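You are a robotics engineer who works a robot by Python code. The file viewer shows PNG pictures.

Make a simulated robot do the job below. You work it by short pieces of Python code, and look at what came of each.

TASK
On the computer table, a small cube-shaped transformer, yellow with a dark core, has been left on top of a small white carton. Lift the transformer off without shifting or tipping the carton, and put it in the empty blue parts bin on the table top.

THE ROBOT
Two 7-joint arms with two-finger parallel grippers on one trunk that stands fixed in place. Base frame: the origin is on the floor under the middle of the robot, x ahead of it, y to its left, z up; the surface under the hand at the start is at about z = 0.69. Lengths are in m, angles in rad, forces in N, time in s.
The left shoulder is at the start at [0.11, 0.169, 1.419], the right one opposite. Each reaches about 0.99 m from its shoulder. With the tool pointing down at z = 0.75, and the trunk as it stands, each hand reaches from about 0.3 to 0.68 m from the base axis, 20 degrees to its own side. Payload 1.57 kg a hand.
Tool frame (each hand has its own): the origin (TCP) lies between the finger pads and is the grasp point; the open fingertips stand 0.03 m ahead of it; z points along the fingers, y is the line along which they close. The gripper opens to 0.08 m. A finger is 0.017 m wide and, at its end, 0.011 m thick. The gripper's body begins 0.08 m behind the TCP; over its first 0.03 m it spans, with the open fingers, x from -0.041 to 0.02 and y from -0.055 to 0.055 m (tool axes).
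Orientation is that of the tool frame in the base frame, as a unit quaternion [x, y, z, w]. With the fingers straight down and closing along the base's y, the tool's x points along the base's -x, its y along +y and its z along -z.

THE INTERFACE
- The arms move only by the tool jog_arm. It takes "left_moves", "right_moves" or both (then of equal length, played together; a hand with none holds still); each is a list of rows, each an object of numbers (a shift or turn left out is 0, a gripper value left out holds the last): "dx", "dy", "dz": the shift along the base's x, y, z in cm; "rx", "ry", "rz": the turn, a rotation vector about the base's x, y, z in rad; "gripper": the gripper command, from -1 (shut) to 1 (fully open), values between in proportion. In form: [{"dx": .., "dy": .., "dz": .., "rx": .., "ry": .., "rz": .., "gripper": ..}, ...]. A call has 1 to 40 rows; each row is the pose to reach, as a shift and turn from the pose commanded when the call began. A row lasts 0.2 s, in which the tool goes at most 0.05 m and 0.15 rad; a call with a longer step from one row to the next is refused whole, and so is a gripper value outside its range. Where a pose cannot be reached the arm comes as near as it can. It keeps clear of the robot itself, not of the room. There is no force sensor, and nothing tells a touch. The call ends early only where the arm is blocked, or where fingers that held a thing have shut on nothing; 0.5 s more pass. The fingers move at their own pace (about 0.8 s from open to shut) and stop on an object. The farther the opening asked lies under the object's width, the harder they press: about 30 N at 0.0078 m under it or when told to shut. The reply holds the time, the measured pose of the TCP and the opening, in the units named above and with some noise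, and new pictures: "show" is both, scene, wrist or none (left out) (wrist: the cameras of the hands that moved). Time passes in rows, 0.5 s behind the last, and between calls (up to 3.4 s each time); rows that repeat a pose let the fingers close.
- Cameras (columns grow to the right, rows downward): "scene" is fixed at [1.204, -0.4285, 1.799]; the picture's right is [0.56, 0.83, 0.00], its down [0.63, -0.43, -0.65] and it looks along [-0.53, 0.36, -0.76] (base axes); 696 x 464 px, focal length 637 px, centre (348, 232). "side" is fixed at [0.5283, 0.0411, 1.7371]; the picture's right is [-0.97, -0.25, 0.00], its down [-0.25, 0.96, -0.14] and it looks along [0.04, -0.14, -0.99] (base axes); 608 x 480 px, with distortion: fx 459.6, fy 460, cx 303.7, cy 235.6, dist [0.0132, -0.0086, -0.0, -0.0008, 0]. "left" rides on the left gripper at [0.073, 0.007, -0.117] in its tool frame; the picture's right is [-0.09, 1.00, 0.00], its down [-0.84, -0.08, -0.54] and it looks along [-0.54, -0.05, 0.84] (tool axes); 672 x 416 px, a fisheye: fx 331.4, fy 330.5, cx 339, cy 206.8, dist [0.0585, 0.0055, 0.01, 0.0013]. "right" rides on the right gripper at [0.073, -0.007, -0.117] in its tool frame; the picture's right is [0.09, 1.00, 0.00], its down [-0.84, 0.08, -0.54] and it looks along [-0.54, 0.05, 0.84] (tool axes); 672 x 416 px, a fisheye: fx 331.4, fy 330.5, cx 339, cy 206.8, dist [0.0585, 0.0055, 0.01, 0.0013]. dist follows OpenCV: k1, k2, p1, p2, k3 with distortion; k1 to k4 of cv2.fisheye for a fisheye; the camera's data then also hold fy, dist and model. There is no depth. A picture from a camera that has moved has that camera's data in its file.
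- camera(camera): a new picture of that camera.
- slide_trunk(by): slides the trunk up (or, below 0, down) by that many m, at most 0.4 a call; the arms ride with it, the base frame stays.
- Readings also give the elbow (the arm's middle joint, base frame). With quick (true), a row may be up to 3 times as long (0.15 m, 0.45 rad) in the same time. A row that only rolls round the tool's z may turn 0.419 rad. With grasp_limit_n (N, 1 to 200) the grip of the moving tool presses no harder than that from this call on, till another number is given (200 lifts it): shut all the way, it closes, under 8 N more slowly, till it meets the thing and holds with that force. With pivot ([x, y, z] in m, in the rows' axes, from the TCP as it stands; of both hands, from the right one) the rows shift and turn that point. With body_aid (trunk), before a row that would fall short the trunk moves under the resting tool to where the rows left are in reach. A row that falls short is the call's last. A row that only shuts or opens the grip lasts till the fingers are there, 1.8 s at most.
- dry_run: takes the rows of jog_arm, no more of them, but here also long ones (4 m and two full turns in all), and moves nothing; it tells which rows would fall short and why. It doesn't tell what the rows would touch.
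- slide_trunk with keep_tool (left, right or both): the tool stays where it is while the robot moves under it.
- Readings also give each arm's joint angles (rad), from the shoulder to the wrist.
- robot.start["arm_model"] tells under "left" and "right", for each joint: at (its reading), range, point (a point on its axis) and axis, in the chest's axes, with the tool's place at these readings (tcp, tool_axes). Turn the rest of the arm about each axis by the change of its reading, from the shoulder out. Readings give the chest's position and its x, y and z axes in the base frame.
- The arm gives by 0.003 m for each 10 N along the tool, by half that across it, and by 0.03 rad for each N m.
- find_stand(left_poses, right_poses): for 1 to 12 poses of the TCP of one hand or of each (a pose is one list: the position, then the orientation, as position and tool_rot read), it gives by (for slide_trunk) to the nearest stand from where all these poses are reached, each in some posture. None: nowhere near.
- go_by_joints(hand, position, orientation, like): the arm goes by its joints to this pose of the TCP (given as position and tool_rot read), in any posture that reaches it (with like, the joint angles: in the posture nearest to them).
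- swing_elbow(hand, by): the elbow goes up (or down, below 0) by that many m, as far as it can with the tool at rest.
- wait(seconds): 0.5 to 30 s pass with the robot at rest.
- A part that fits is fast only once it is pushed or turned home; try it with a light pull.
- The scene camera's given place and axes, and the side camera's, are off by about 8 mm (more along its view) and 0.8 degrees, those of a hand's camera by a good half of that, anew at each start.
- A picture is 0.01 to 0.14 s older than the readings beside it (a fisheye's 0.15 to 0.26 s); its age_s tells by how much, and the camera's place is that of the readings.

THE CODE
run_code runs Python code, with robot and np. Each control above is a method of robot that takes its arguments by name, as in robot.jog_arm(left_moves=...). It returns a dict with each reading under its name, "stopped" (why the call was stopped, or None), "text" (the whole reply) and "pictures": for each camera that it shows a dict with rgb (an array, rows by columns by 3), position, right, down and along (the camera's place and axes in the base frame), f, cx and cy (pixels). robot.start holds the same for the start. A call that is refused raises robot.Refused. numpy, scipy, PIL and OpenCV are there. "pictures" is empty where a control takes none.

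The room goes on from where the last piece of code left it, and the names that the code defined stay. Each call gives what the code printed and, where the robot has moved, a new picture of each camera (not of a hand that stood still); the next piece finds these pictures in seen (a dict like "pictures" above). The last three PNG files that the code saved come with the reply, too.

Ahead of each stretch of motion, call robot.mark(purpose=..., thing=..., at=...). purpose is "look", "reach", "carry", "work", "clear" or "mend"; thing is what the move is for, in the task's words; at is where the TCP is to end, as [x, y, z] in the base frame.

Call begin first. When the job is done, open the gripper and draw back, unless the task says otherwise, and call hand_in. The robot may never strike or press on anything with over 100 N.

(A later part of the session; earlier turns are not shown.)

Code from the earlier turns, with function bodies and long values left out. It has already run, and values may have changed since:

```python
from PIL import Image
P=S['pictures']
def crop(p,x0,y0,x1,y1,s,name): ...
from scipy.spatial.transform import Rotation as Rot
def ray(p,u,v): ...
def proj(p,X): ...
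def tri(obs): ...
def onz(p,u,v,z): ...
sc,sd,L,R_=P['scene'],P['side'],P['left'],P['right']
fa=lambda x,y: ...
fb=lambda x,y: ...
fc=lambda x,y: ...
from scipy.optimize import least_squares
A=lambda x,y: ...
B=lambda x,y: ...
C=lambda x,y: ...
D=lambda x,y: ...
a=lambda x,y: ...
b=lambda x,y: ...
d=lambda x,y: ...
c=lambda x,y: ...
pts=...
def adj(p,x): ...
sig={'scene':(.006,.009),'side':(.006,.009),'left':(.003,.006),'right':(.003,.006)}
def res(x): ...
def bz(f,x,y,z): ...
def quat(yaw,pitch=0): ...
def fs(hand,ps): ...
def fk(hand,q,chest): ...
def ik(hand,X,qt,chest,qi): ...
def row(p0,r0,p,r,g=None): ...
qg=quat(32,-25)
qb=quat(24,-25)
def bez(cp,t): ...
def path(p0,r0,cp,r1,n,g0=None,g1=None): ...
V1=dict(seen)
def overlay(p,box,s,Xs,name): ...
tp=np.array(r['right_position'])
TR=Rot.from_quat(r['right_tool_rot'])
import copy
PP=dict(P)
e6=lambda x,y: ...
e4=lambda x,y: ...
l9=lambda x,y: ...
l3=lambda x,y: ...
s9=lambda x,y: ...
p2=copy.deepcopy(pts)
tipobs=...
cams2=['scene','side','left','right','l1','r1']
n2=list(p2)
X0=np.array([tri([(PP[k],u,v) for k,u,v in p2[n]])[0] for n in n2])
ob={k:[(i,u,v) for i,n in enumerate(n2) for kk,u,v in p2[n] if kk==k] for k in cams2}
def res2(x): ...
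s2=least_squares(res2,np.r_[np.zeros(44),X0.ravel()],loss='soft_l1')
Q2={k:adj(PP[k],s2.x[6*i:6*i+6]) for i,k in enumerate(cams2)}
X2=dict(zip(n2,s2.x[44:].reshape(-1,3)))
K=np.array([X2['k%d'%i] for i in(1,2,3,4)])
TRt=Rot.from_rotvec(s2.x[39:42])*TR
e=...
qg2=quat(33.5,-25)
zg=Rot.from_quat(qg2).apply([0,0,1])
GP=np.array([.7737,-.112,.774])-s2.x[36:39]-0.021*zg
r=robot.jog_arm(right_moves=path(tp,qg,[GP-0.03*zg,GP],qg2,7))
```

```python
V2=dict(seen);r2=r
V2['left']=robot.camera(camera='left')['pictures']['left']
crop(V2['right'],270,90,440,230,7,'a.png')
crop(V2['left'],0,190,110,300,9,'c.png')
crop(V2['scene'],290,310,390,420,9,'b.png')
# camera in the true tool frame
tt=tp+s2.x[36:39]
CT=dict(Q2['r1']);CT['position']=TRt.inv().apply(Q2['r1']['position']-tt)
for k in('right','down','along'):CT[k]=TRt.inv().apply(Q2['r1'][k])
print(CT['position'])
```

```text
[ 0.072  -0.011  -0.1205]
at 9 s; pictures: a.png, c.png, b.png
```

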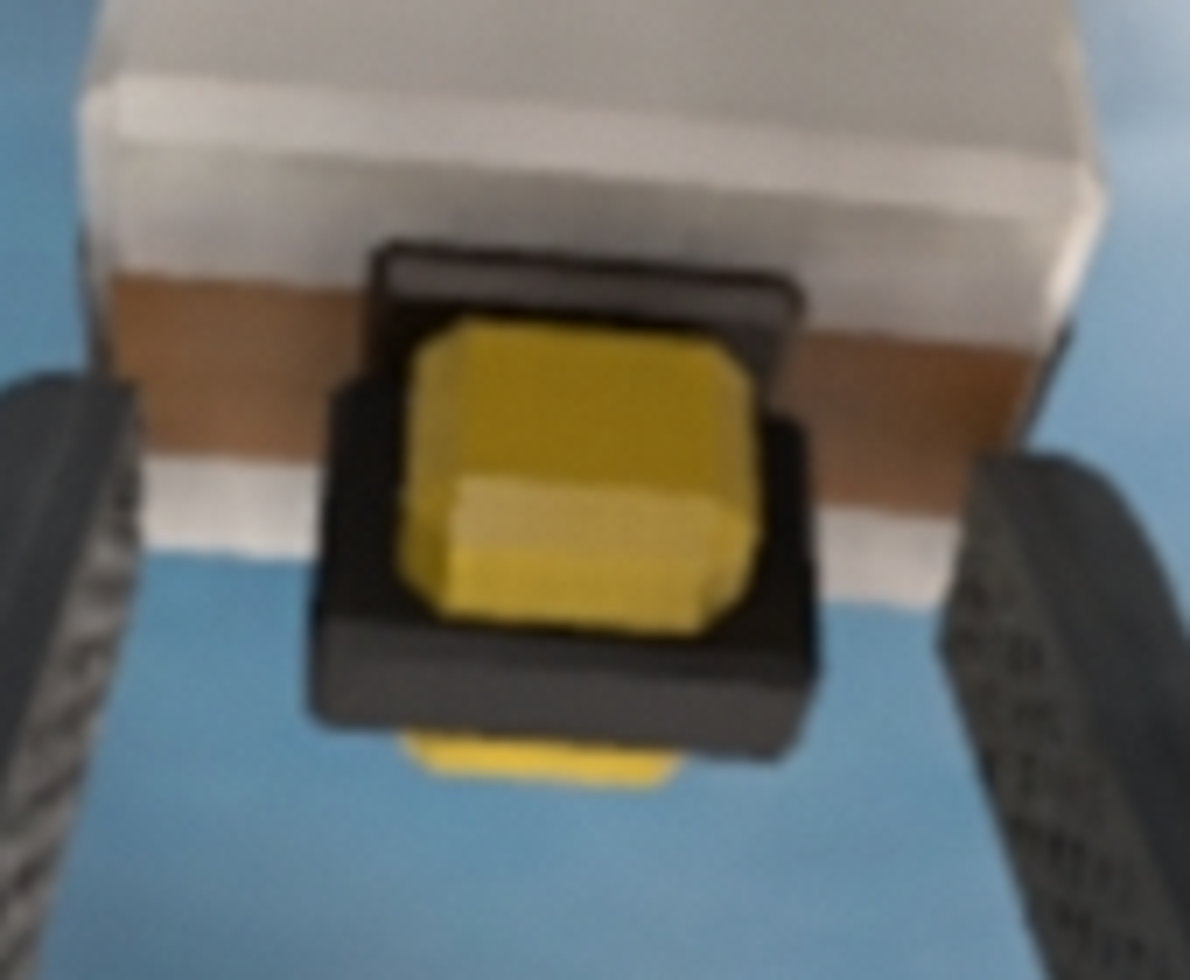

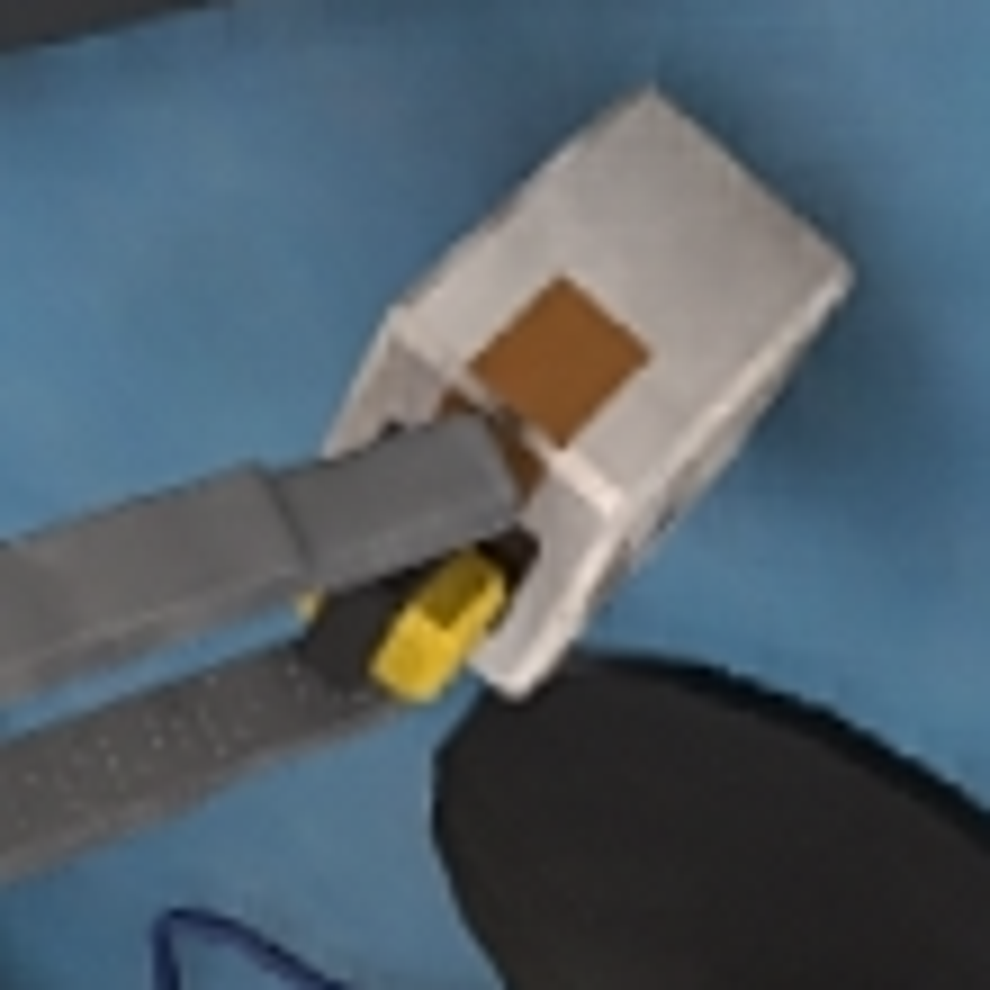

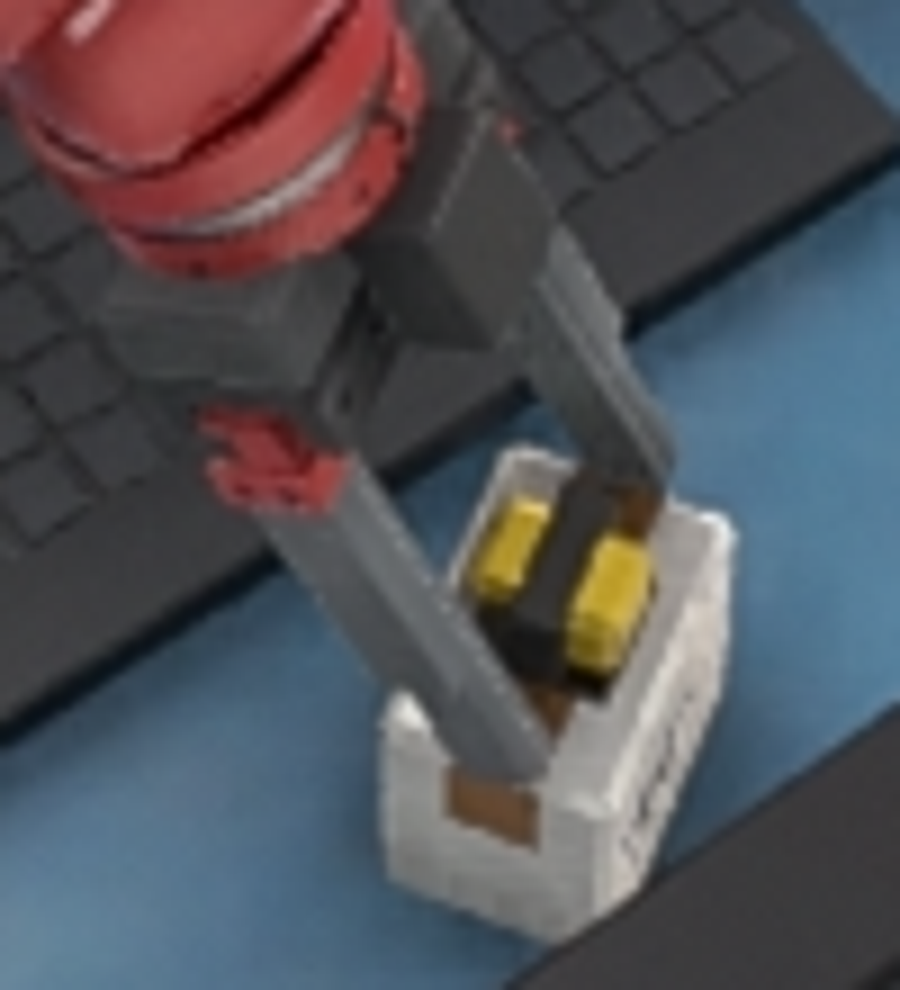

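```python
f7=lambda x,y:(270+x/7-.5,90+y/7-.5)
Xw=np.array([X2[k] for k in('k1','k2','k3','k4','c1','c4')])
uv=np.array([f7(307,612),f7(305,722),f7(797,765),f7(823,657),f7(78,105),f7(1108,195)])
tp2=np.array(r2['right_position']);TR2=Rot.from_quat(r2['right_tool_rot'])
ss=least_squares(lambda t:((proj(CT,TR2.inv().apply(Xw-tp2-t))-uv)*np.array([1,1,1,1,.4,.4])[:,None]).ravel(),np.zeros(3))
print(ss.x,ss.fun)
Kt=TR2.inv().apply(K-tp2-ss.x);print(Kt,Kt.mean(0))
print('lowest tip z',(tp2+ss.x+TR2.apply([.0085,0,.03]))[2])
for uvv in(f7(137,382),f7(975,455),f7(938,648)):print(onz(CT,*uvv,.03))
```

```text
[-0.0005  0.0019 -0.0018] [ 0.0061  0.6092 -0.1578 -0.0903  0.2156 -0.6955 -0.0728  0.0569 -0.1543
  0.4702  0.237  -0.2995]
[[ 0.0014 -0.0164  0.0093]
 [-0.0087 -0.0164  0.0131]
 [-0.0087  0.0173  0.0129]
 [ 0.0013  0.0169  0.0095]] [-0.0037  0.0004  0.0112]
lowest tip z 0.7630043508243058
[ 0.0079 -0.0301  0.03  ]
[0.0077 0.0296 0.03  ]
[-0.0083  0.0299  0.03  ]
at 9 s; pictures: none, as the robot has not moved
```

```python
r=robot.jog_arm(right_moves=[dict(gripper=-1)],grasp_limit_n=20,show='both');print(r['text'])
crop(r['pictures']['right'],270,90,440,230,7,'a.png')
crop(robot.camera(camera='left')['pictures']['left'],0,190,110,300,9,'c.png')
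```

```text
t: 10.1
left_position: [0.6399, 0.3146, 0.9179]
left_tool_rot: [0.0, 1.0, 0.0, -0.002]
left_gripper_width: 0.0804
left_joint angles: [1.136, 0.541, -0.574, 0.096, 0.054, -0.66, 0.035]
left_elbow: [0.4404, 0.3184, 1.1482]
right_position: [0.7675, -0.1193, 0.7959]
right_tool_rot: [-0.281, 0.935, 0.063, 0.21]
right_gripper_width: 0.0331
right_joint angles: [0.648, 0.41, -0.421, 0.091, -0.061, -0.433, -0.464]
right_elbow: [0.4822, -0.2094, 1.0321]
right joints allow a turn about the tool's z of: [3.491, -2.443]
trunk travel left (down, up): [-0.582, 0.308]
chest position: [0.0038, 0.0013, 1.1834]
chest axes: [[1.0, 0.0, -0.0033], [0.0, 1.0, -0.0004], [0.0033, 0.0004, 1.0]]
at 10 s; pictures: scene, right, side, a.png, c.png
```

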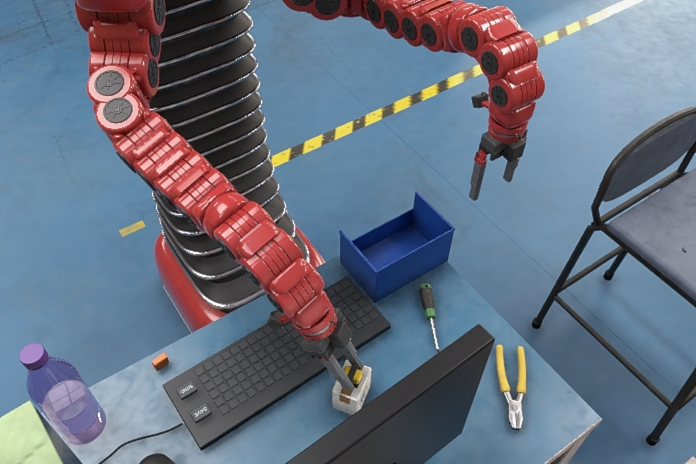

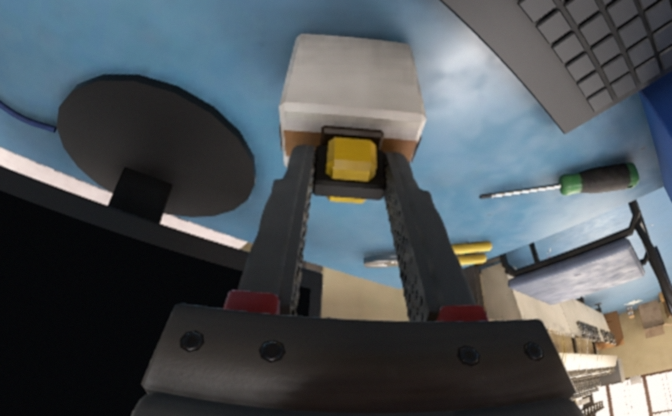

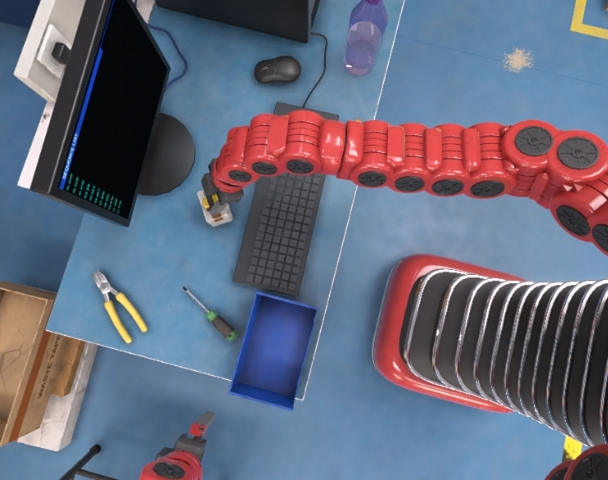

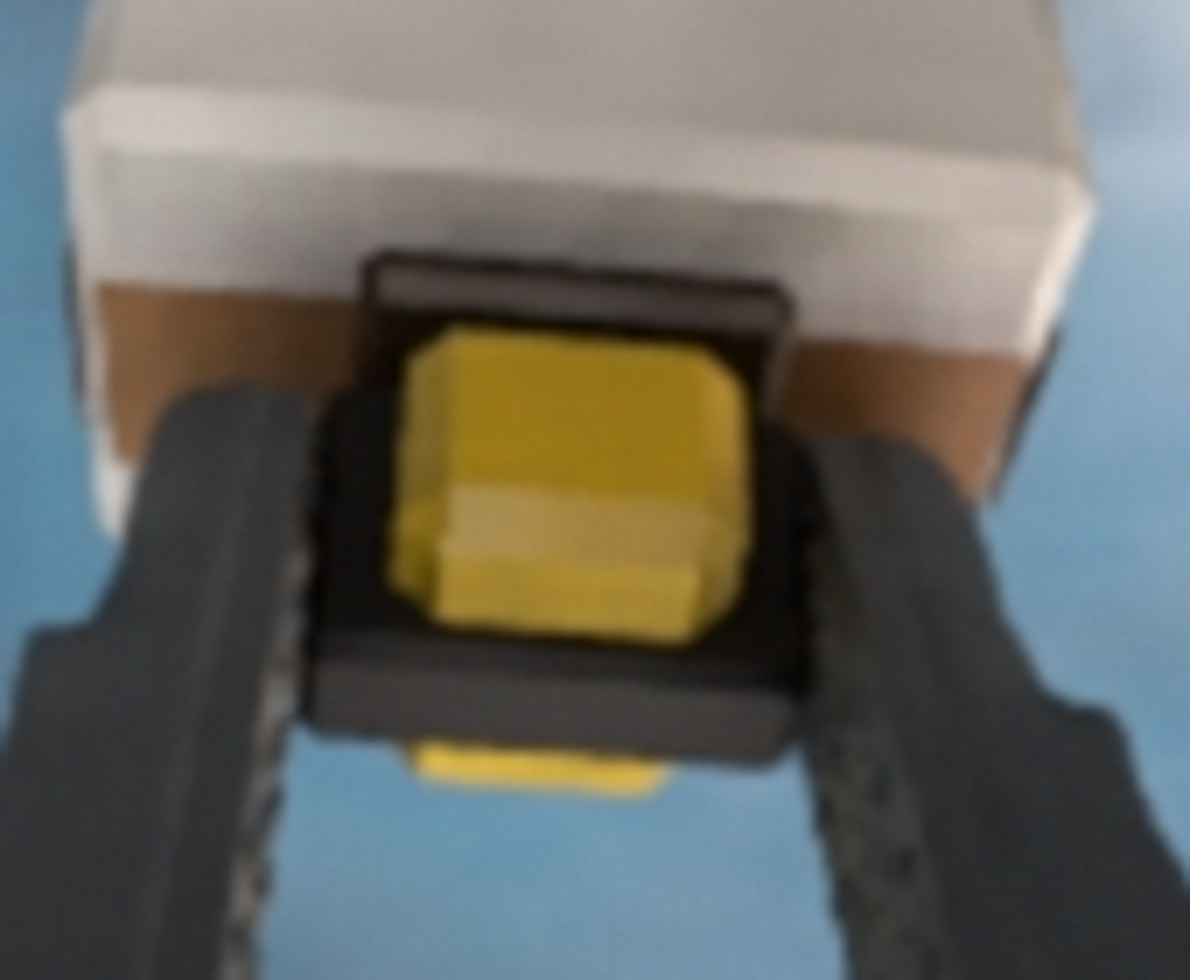

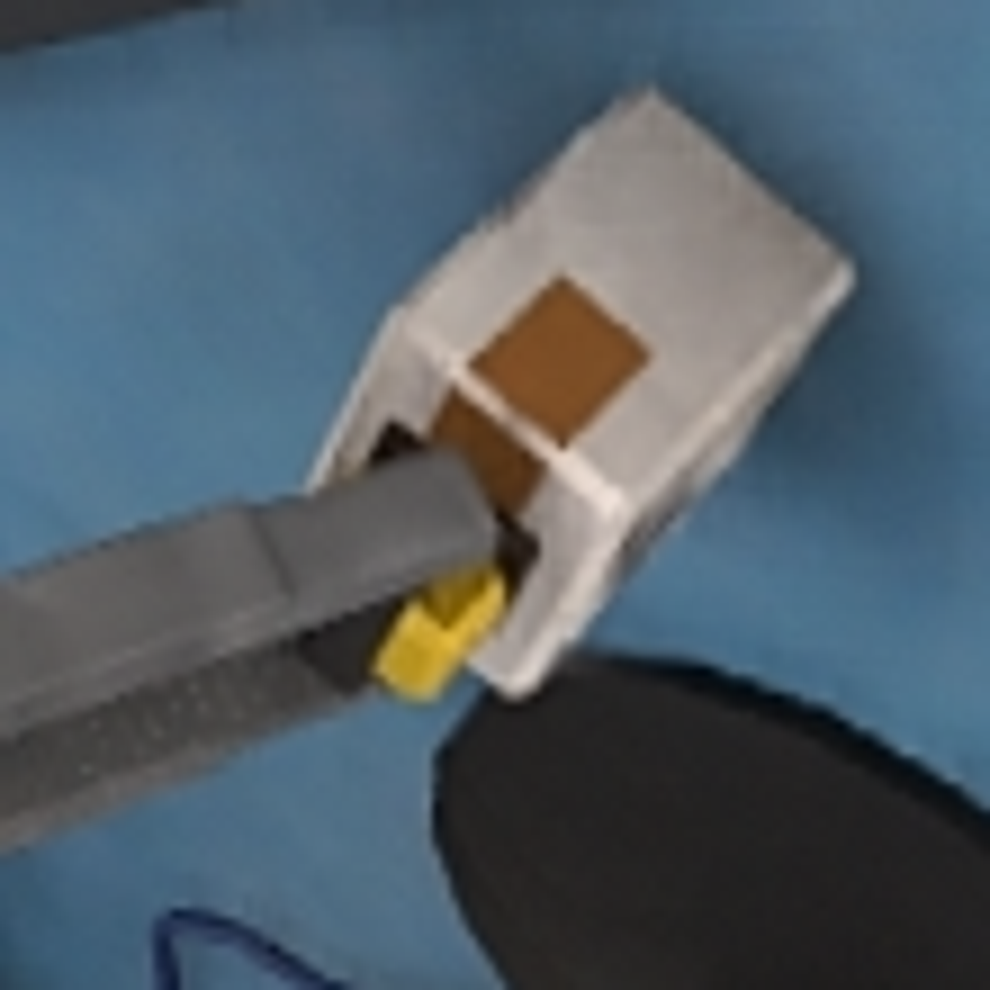

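```python
r3=r;V3=dict(seen)
p3=np.array(r3['right_position'])
AB=np.array([.570,.153,.86]);BP=np.array([.570,.156,.732])
rows=path(p3,qg2,[p3+[0,0,.05],p3+[0,0,.07],p3+[0,0,.09],AB+[.04,-.05,.025],AB],qb,20)
# keep the orientation until clear of the carton
n=len(rows)
for i,w in enumerate(rows):
    u=np.clip((i+1-4)/(n-4),0,1);u=u*u*(3-2*u)
    w['rx']=w['ry']=0.;w['rz']=float(np.radians(24-33.5)*u)
for w in rows:print(p3+np.array([w['dx'],w['dy'],w['dz']])/100)
print(robot.dry_run(right_moves=rows+[row(p3,qg2,BP,qb),row(p3,qg2,AB+[-.02,-.01,.02],qb)])['text'])
```

```text
[ 0.7675 -0.1193  0.7987]
[ 0.7675 -0.1193  0.8068]
[ 0.7674 -0.1192  0.8196]
[ 0.7664 -0.1177  0.8364]
[ 0.7605 -0.1094  0.8537]
[ 0.7486 -0.0927  0.8645]
[ 0.7341 -0.0724  0.8705]
[ 0.7183 -0.0503  0.874 ]
[ 0.7017 -0.027   0.8761]
[ 0.6847 -0.0033  0.8771]
[0.6676 0.0204 0.8772]
[0.6509 0.0436 0.8766]
[0.6348 0.0658 0.8754]
[0.6197 0.0865 0.8737]
[0.606  0.1052 0.8715]
[0.5939 0.1215 0.8689]
[0.584  0.1349 0.8661]
[0.5764 0.1448 0.8633]
[0.5716 0.1509 0.861 ]
[0.57  0.153 0.86 ]
every row is in reach
at 10 s; pictures: scene, side
```

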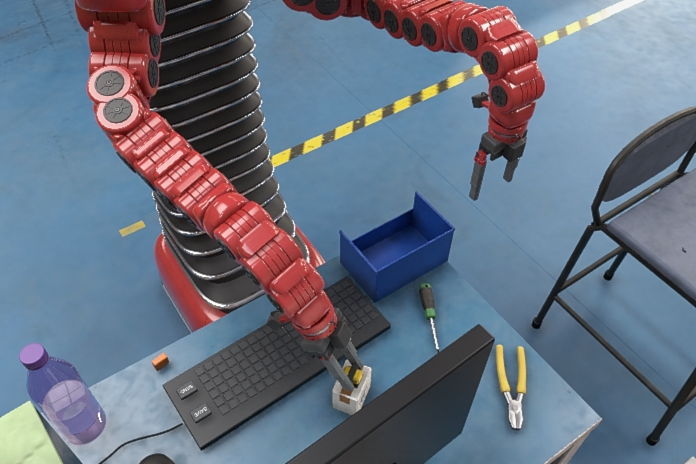

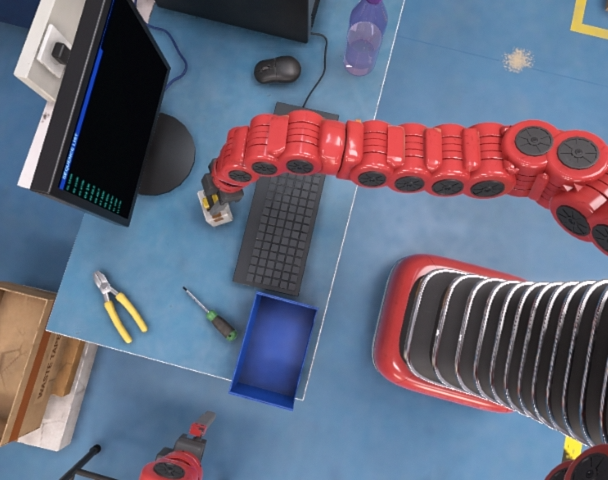

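```python
robot.mark(purpose='carry',thing='transformer',at=[float(v) for v in BP])
r=robot.jog_arm(right_moves=rows);print(r['text'])
Lp=robot.camera(camera='left')['pictures']['left']
crop(Lp,0,0,340,340,3,'c.png')
```

```text
t: 15.2
left_position: [0.6398, 0.3152, 0.9176]
left_tool_rot: [0.0, 1.0, 0.0, -0.002]
left_gripper_width: 0.0804
left_joint angles: [1.131, 0.541, -0.572, 0.098, 0.054, -0.66, 0.035]
left_elbow: [0.4428, 0.3177, 1.148]
right_position: [0.5686, 0.1521, 0.8578]
right_tool_rot: [-0.204, 0.955, 0.046, 0.213]
right_gripper_width: 0.0331
right_joint angles: [-0.309, 0.225, -0.525, 0.421, -1.028, -0.621, -0.192]
right_elbow: [0.2976, 0.072, 1.0064]
right joints allow a turn about the tool's z of: [3.142, -2.793]
trunk travel left (down, up): [-0.582, 0.308]
chest position: [0.0021, 0.0019, 1.1819]
chest axes: [[1.0, 0.0, -0.0028], [0.0, 1.0, -0.0013], [0.0028, 0.0013, 1.0]]
at 15 s; pictures: scene, right, side, c.png
```

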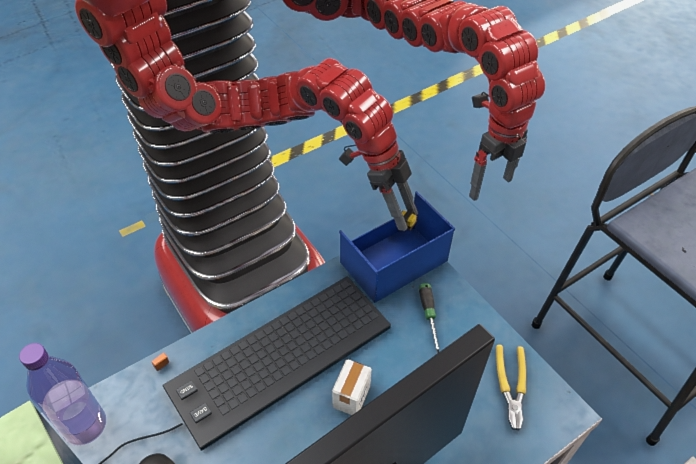

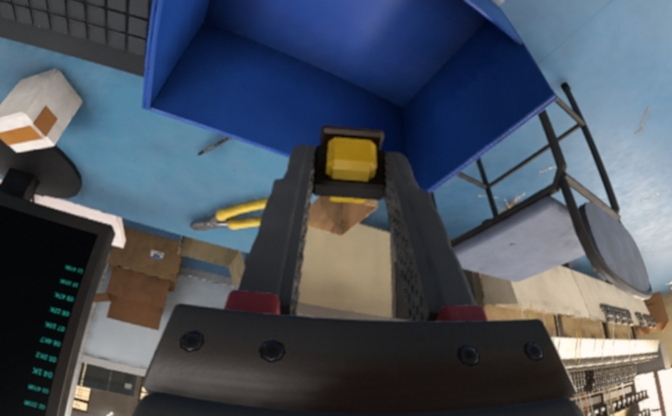

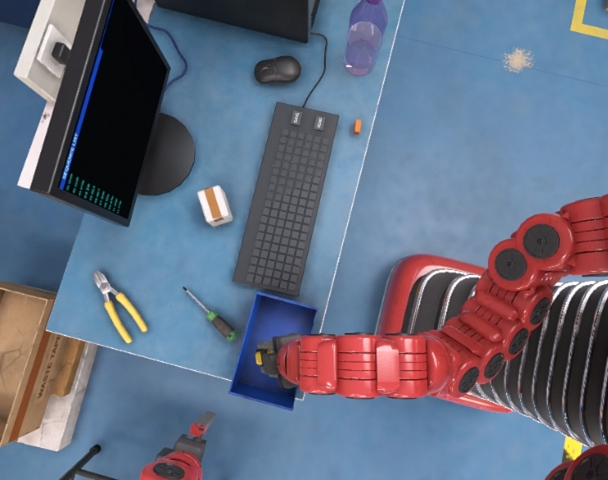

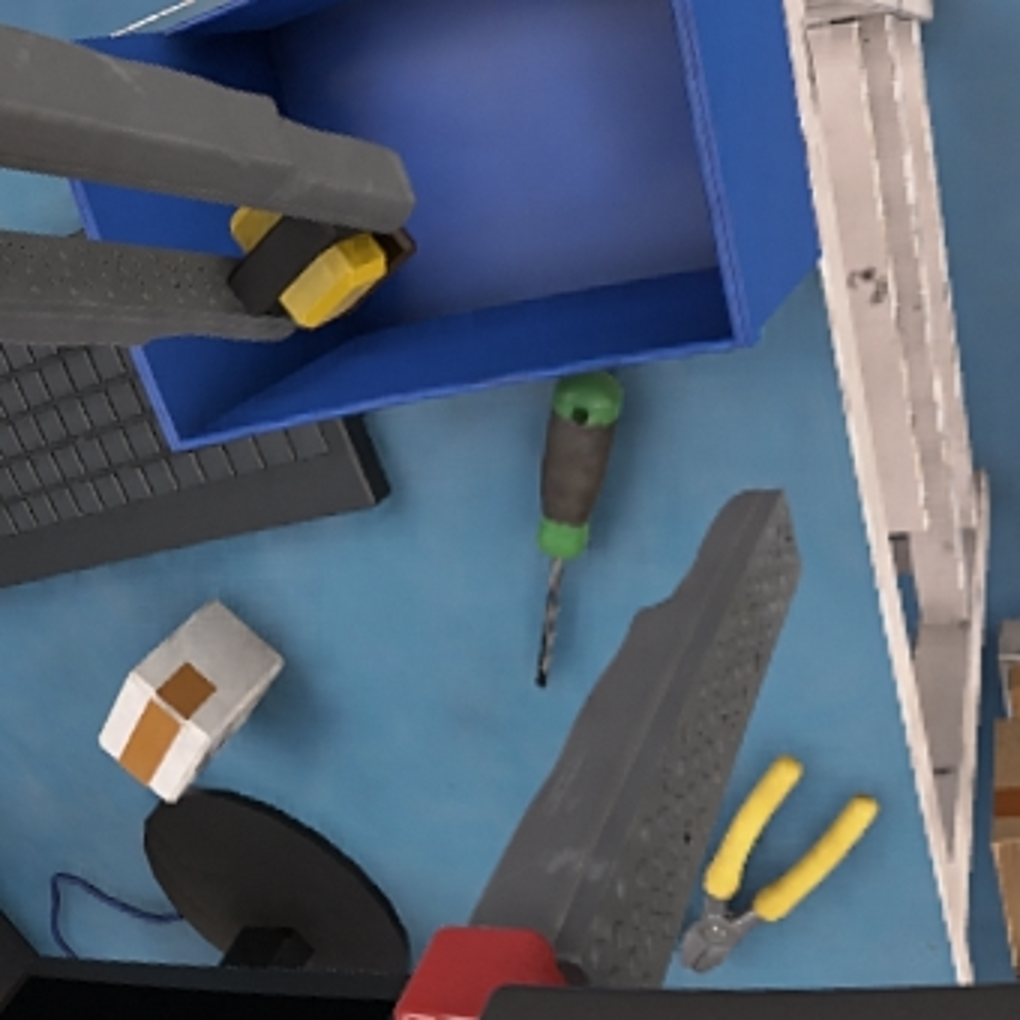

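```python
r4=r;V4=dict(seen)
tp4=np.array(r4['right_position']);TR4=Rot.from_quat(r4['right_tool_rot'])
def handcam(tp_,TR_):
    c_=dict(CT);c_['position']=tp_+TR_.apply(CT['position'])
    for k in('right','down','along'):c_[k]=TR_.apply(CT[k])
    return c_
H=handcam(tp4+ss.x,TR4);H['rgb']=(255*(V4['right']['rgb']/255.)**.6).astype(np.uint8)
overlay(H,(0,0,600,220),3,[X2[k] for k in('bin_far_r','bin_far_l','bin_near_l','sd_tip','cb4','cb3','c3','c4')],'a.png')
H2=dict(V1['left']);H2['rgb']=(255*(H2['rgb']/255.)**.6).astype(np.uint8)
crop(H2,40,0,280,160,6,'b.png')
```

```text
at 15 s; pictures: a.png, b.png
```

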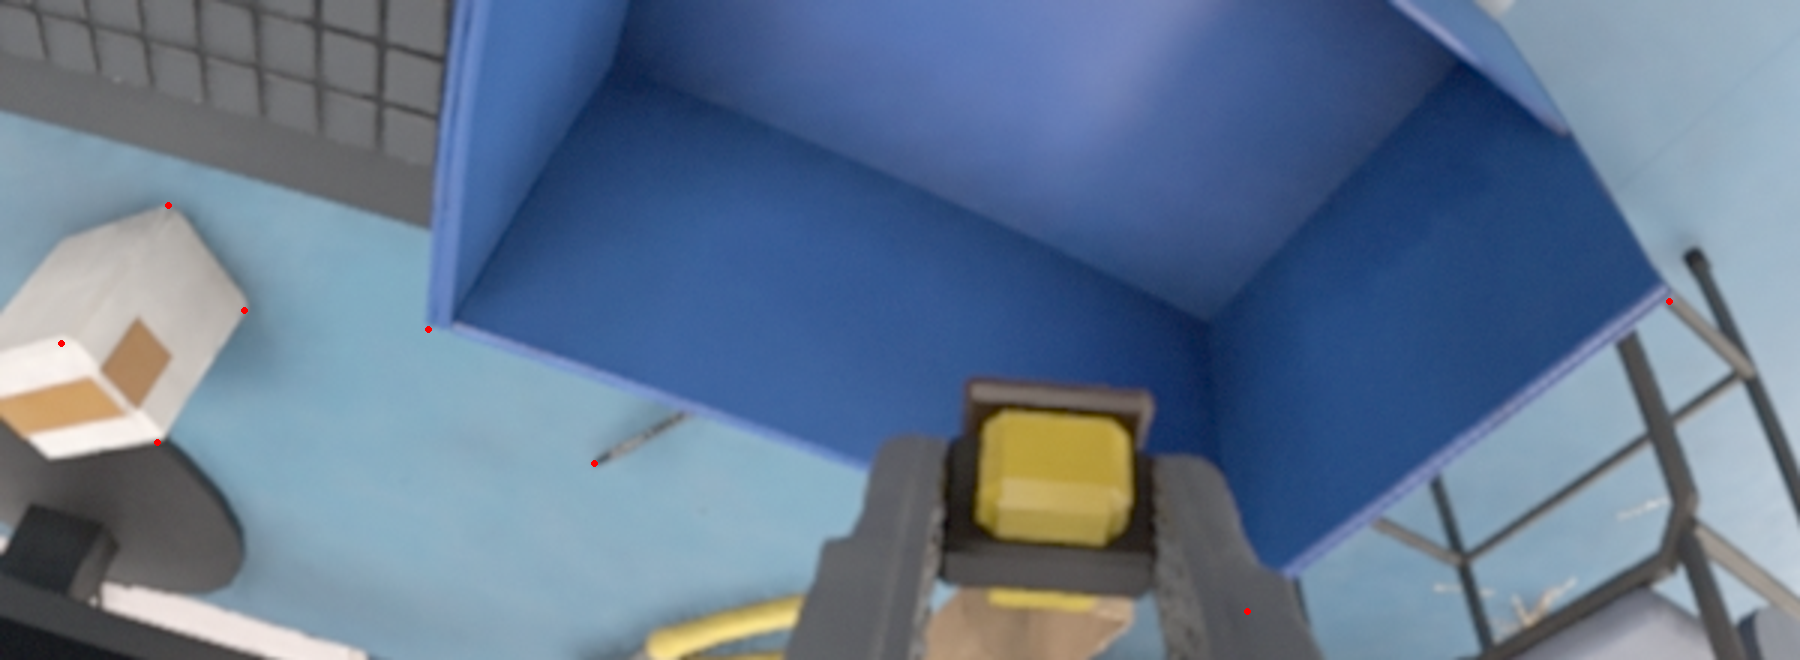

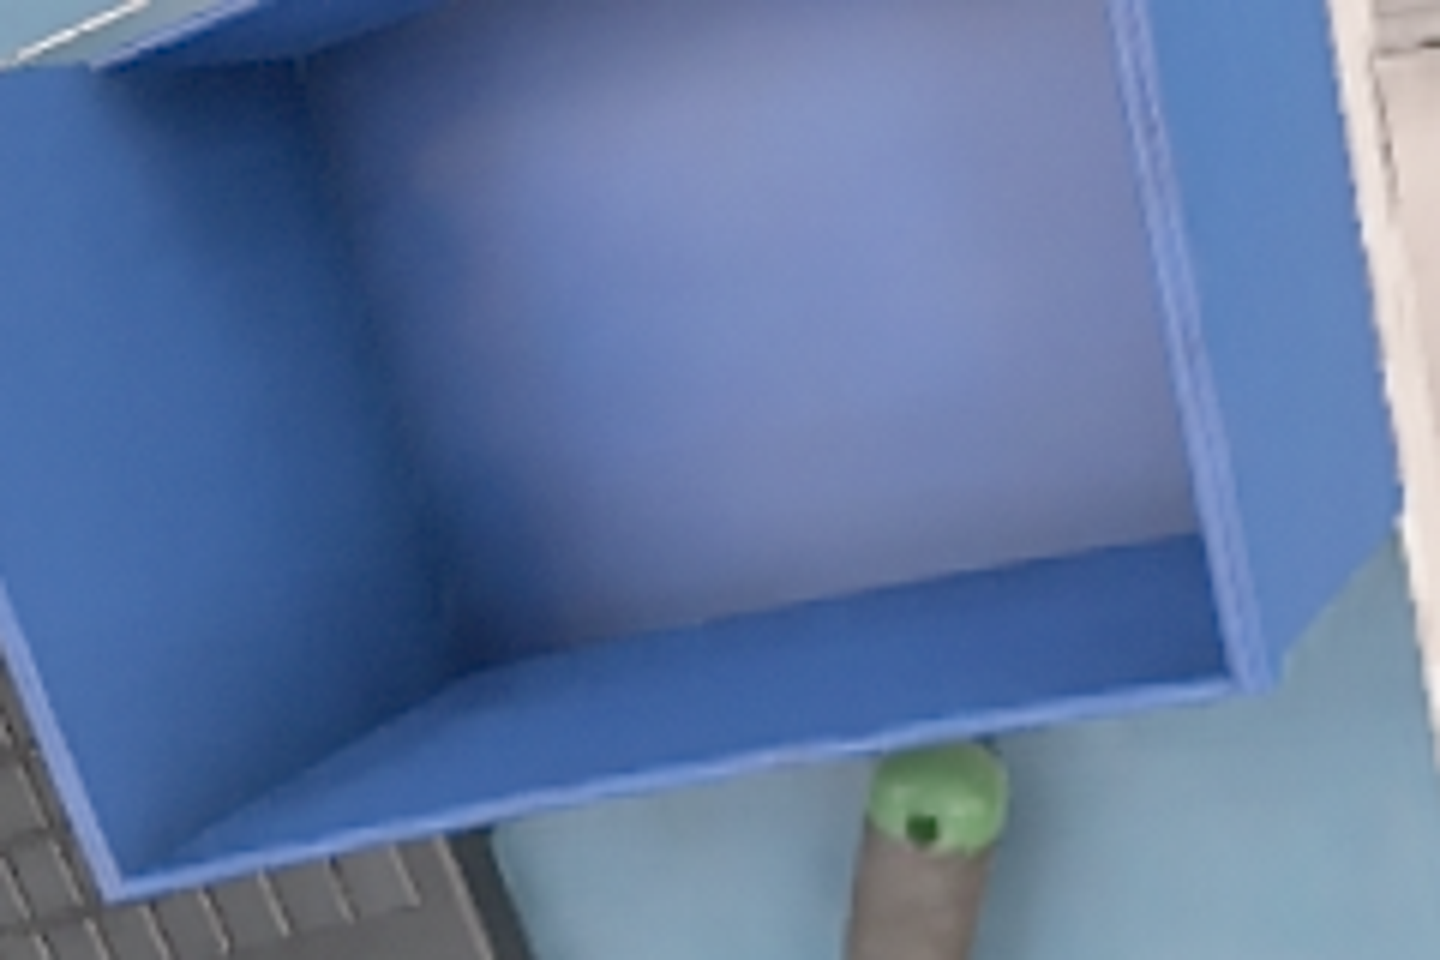

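```python
print(tri([(H,617/3-.5,68/3-.5),(Q2['l1'],40+465/6-.5,675/6-.5)]))
print(tri([(H,1210/3-.5,321/3-.5),(Q2['side'],215+135/6-.5,280+618/6-.5)]))
for uv_ in((1210,321),(900,180),(617,68)):
    o,dd=ray(H,uv_[0]/3-.5,uv_[1]/3-.5);print(o+dd*(0.625-o[0])/dd[0], o+dd*(0.692-o[2])/dd[2])
print(tri([(Q2['scene'],330+272/6-.5,180+738/6-.5),(Q2['right'],)+C(1043,260)[1:]]))
print(tri([(Q2['scene'],330+490/6-.5,180+273/6-.5),(Q2['right'],)+C(1335,142)[1:]]))
BP=np.array([.566,.157,.7305])
rows=path(tp4,qb,[BP+[0,0,.06],BP],qb,12)
print(robot.dry_run(right_moves=rows)['text'])
```

```text
(array([0.6248, 0.0515, 0.6961]), [0.0014, 0.0014])
(array([0.6284, 0.2455, 0.6864]), [0.0003, 0.0003])
[0.625  0.242  0.6917] [0.6248 0.2419 0.692 ]
[0.625  0.1352 0.6938] [0.6262 0.1355 0.692 ]
[0.625  0.0519 0.6937] [0.6261 0.0516 0.692 ]
(array([0.629 , 0.0477, 0.6901]), [0.0005, 0.0005])
(array([0.5064, 0.239 , 0.6971]), [0.0012, 0.0012])
every row is in reach
at 15 s; pictures: scene, side
```

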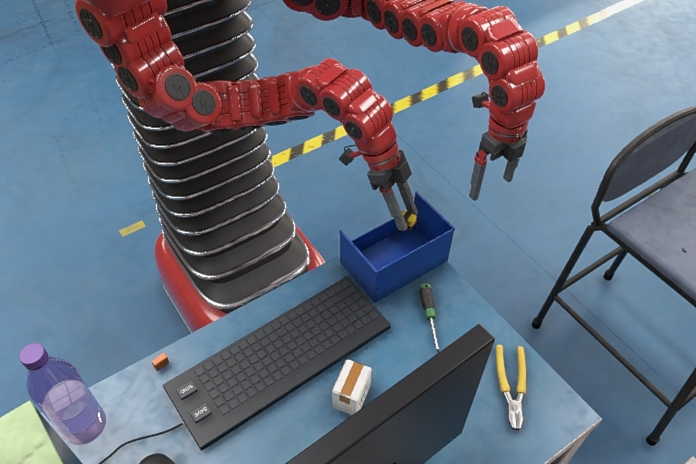

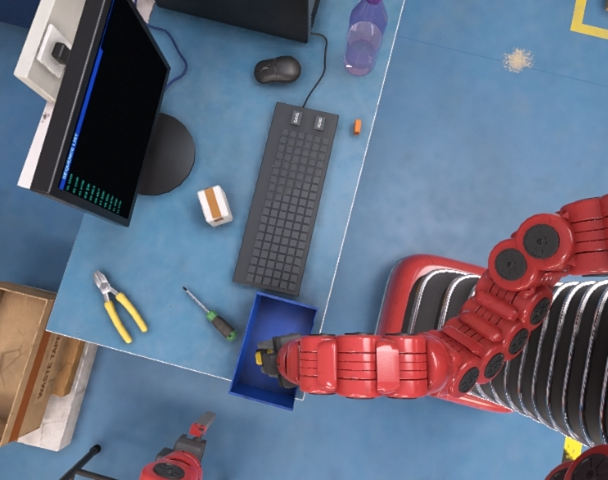

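```python
BP=np.array([.566,.157,.731])
robot.mark(purpose='carry',thing='transformer',at=[float(v) for v in BP])
r=robot.jog_arm(right_moves=path(tp4,qb,[BP+[0,0,.06],BP],qb,12),show='wrist');print(r['text'])
r5=r;tp5=np.array(r['right_position']);TR5=Rot.from_quat(r['right_tool_rot'])
H5=handcam(tp5+ss.x,TR5);H5['rgb']=(255*(robot.camera(camera='right')['pictures']['right']['rgb']/255.)**.7).astype(np.uint8)
overlay(H5,(100,0,600,300),3,[[.625,y,.693] for y in np.linspace(.052,.242,8)]+[[x,.242,.693] for x in np.linspace(.505,.625,5)],'a.png')
crop(robot.camera(camera='left')['pictures']['left'],40,0,280,160,5,'c.png')
```

```text
t: 18.0
left_position: [0.6398, 0.3151, 0.9177]
left_tool_rot: [0.0, 1.0, 0.0, -0.002]
left_gripper_width: 0.0804
left_joint angles: [1.131, 0.541, -0.572, 0.098, 0.054, -0.66, 0.035]
left_elbow: [0.4428, 0.3177, 1.148]
right_position: [0.5651, 0.1579, 0.7329]
right_tool_rot: [-0.204, 0.955, 0.046, 0.213]
right_gripper_width: 0.0331
right_joint angles: [-0.208, 0.152, -0.49, 0.358, -0.892, -0.503, -0.086]
right_elbow: [0.2868, 0.0497, 0.9292]
right joints allow a turn about the tool's z of: [2.967, -2.967]
trunk travel left (down, up): [-0.582, 0.308]
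chest position: [0.002, 0.0018, 1.1819]
chest axes: [[1.0, 0.0, -0.0027], [0.0, 1.0, -0.0013], [0.0027, 0.0013, 1.0]]
at 18 s; pictures: scene, right, side, a.png, c.png
```

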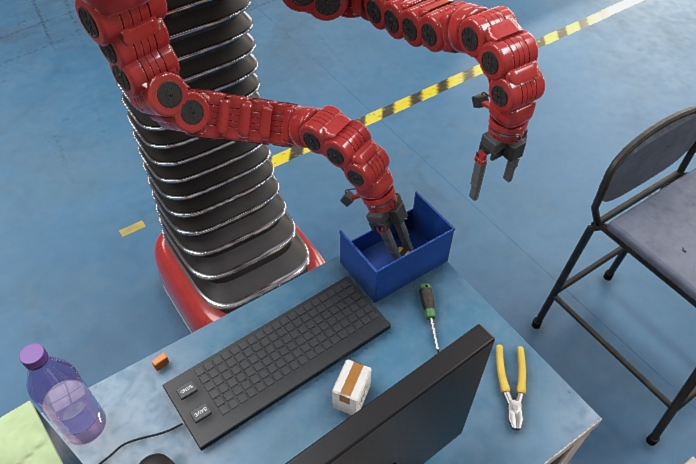

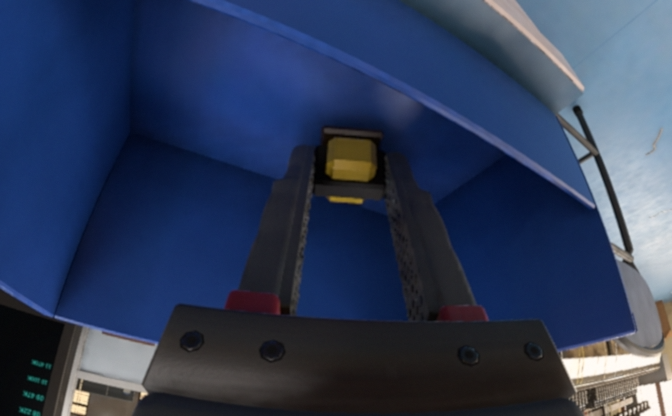

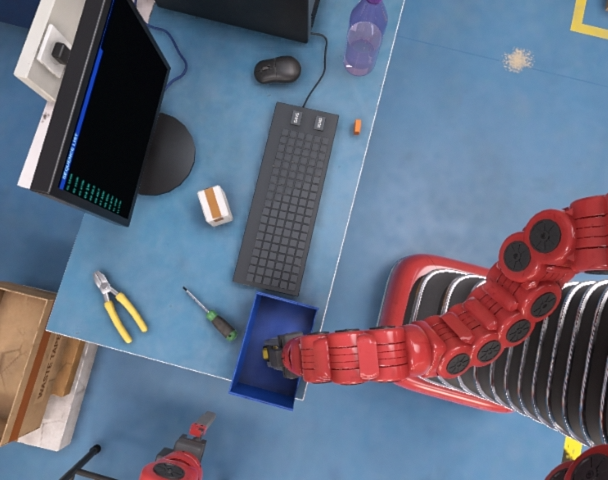

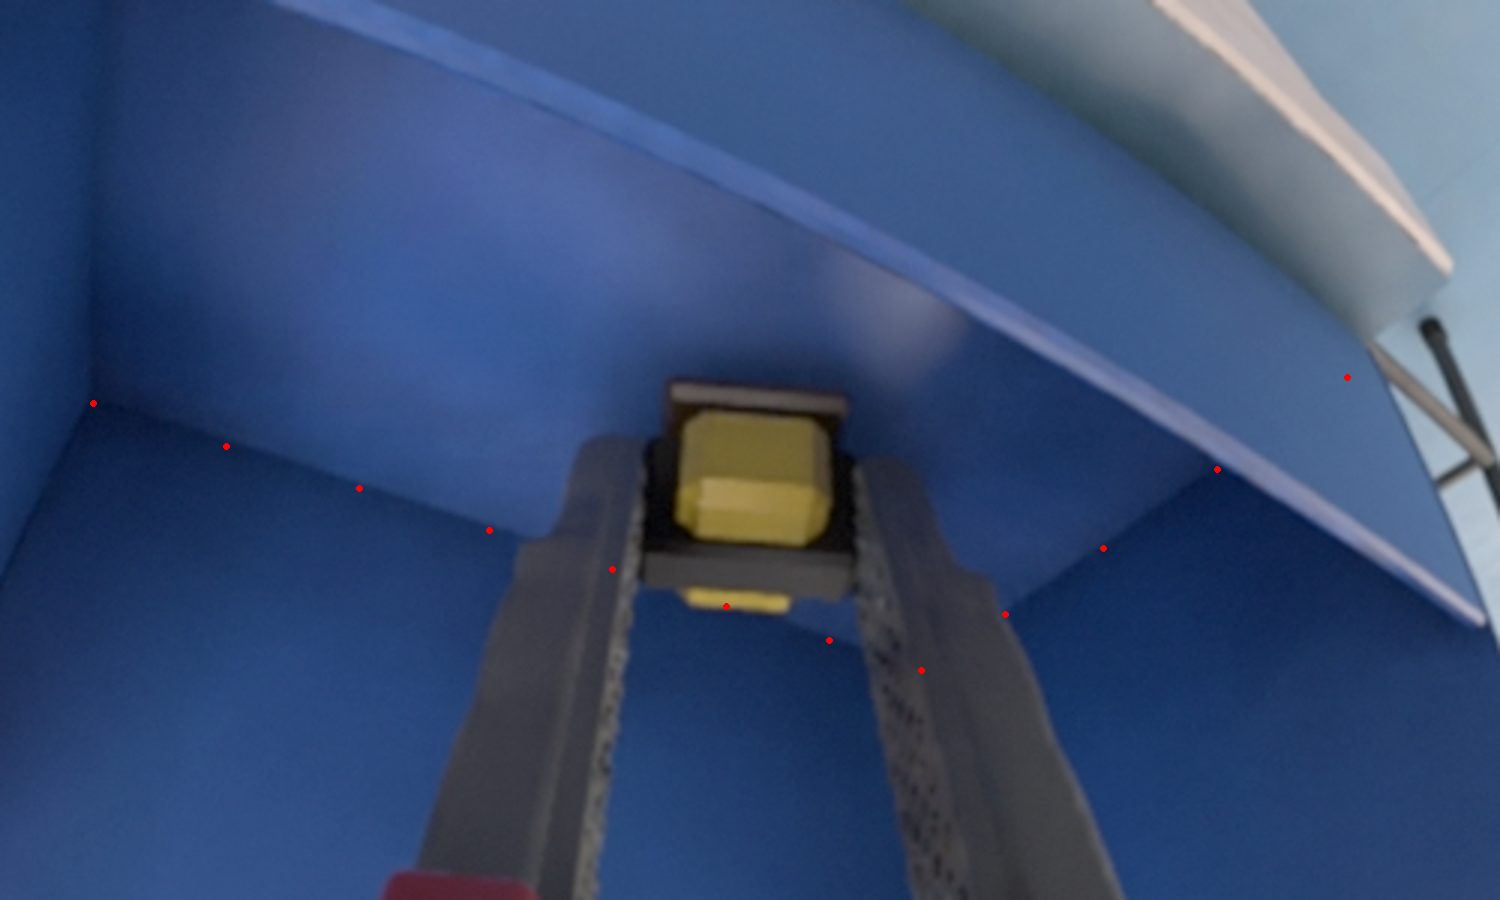

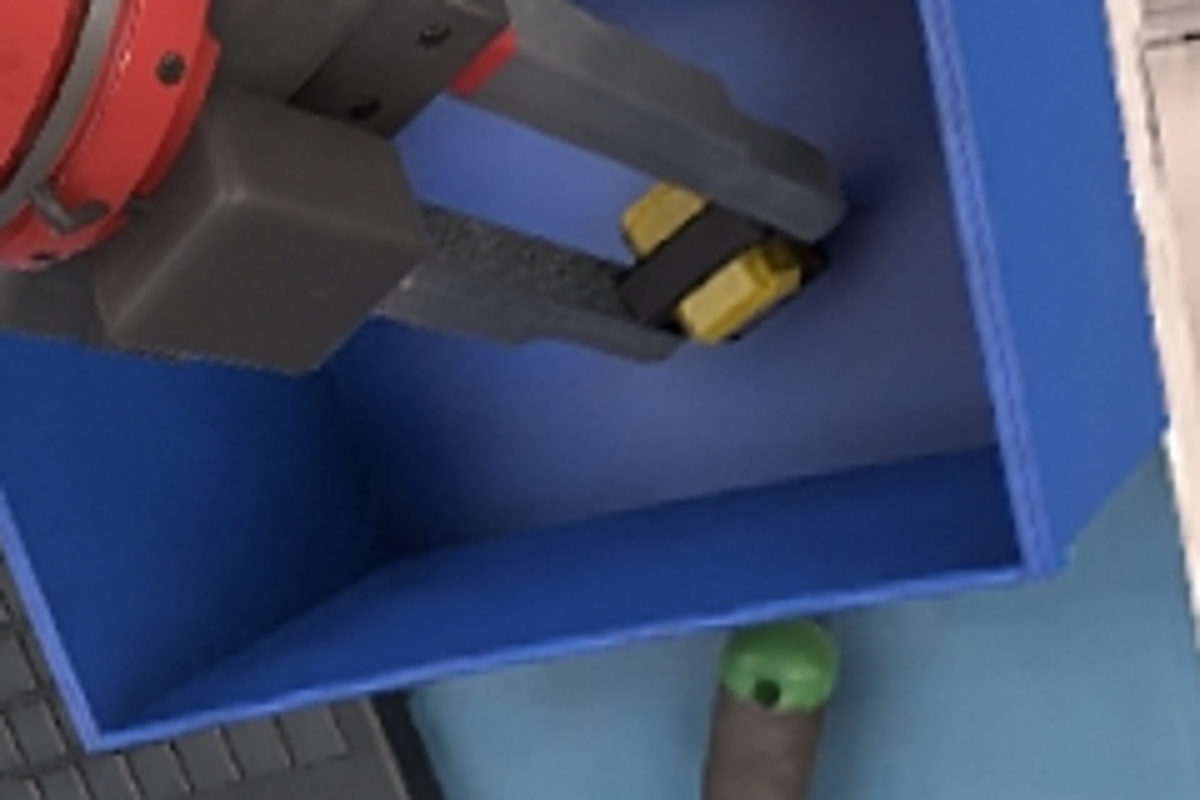

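```python
END=np.array([.555,.135,.885])
st=tp5+[0,0,-.0015]
upr=path(st,qb,[st+[-.008,-.003,.06],END+[0,.012,-.04],END],qb,11,0.5,1.0)
for w in upr:w['dz']-=.15
rows=[dict(dz=-.15),dict(dz=-.15,gripper=0.5)]+upr
dr=robot.dry_run(right_moves=rows)['text'];print(dr)
if 'every row is in reach' in dr:
    robot.mark(purpose='clear',thing='transformer',at=[float(v) for v in END])
    r=robot.jog_arm(right_moves=rows);print(r['text'])
    crop(robot.camera(camera='left')['pictures']['left'],0,0,340,340,3,'c.png')
    n1=robot.camera(camera='side')['pictures']['side'];n2_=robot.camera(camera='scene')['pictures']['scene']
    im=np.vstack([np.hstack([sd['rgb'][175:235,185:245],n1['rgb'][175:235,185:245]]),np.hstack([sc['rgb'][355:415,322:382],n2_['rgb'][355:415,322:382]])])
    Image.fromarray(im).resize((960,960),Image.BICUBIC).save('a.png')
```

```text
every row is in reach
t: 21.4
left_position: [0.6398, 0.3152, 0.9176]
left_tool_rot: [0.0, 1.0, 0.0, -0.002]
left_gripper_width: 0.0804
left_joint angles: [1.133, 0.541, -0.574, 0.096, 0.051, -0.658, 0.035]
left_elbow: [0.4401, 0.3194, 1.1513]
right_position: [0.5575, 0.1351, 0.8854]
right_tool_rot: [-0.204, 0.954, 0.048, 0.213]
right_gripper_width: 0.0783
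right_joint angles: [-0.394, 0.234, -0.506, 0.468, -1.086, -0.66, -0.293]
right_elbow: [0.2908, 0.0766, 1.0139]
right joints allow a turn about the tool's z of: [3.142, -2.618]
trunk travel left (down, up): [-0.582, 0.308]
chest position: [0.0034, 0.0011, 1.1841]
chest axes: [[1.0, 0.0, -0.0027], [0.0, 1.0, -0.0013], [0.0027, 0.0013, 1.0]]
at 21 s; pictures: scene, right, side, c.png, a.png
```

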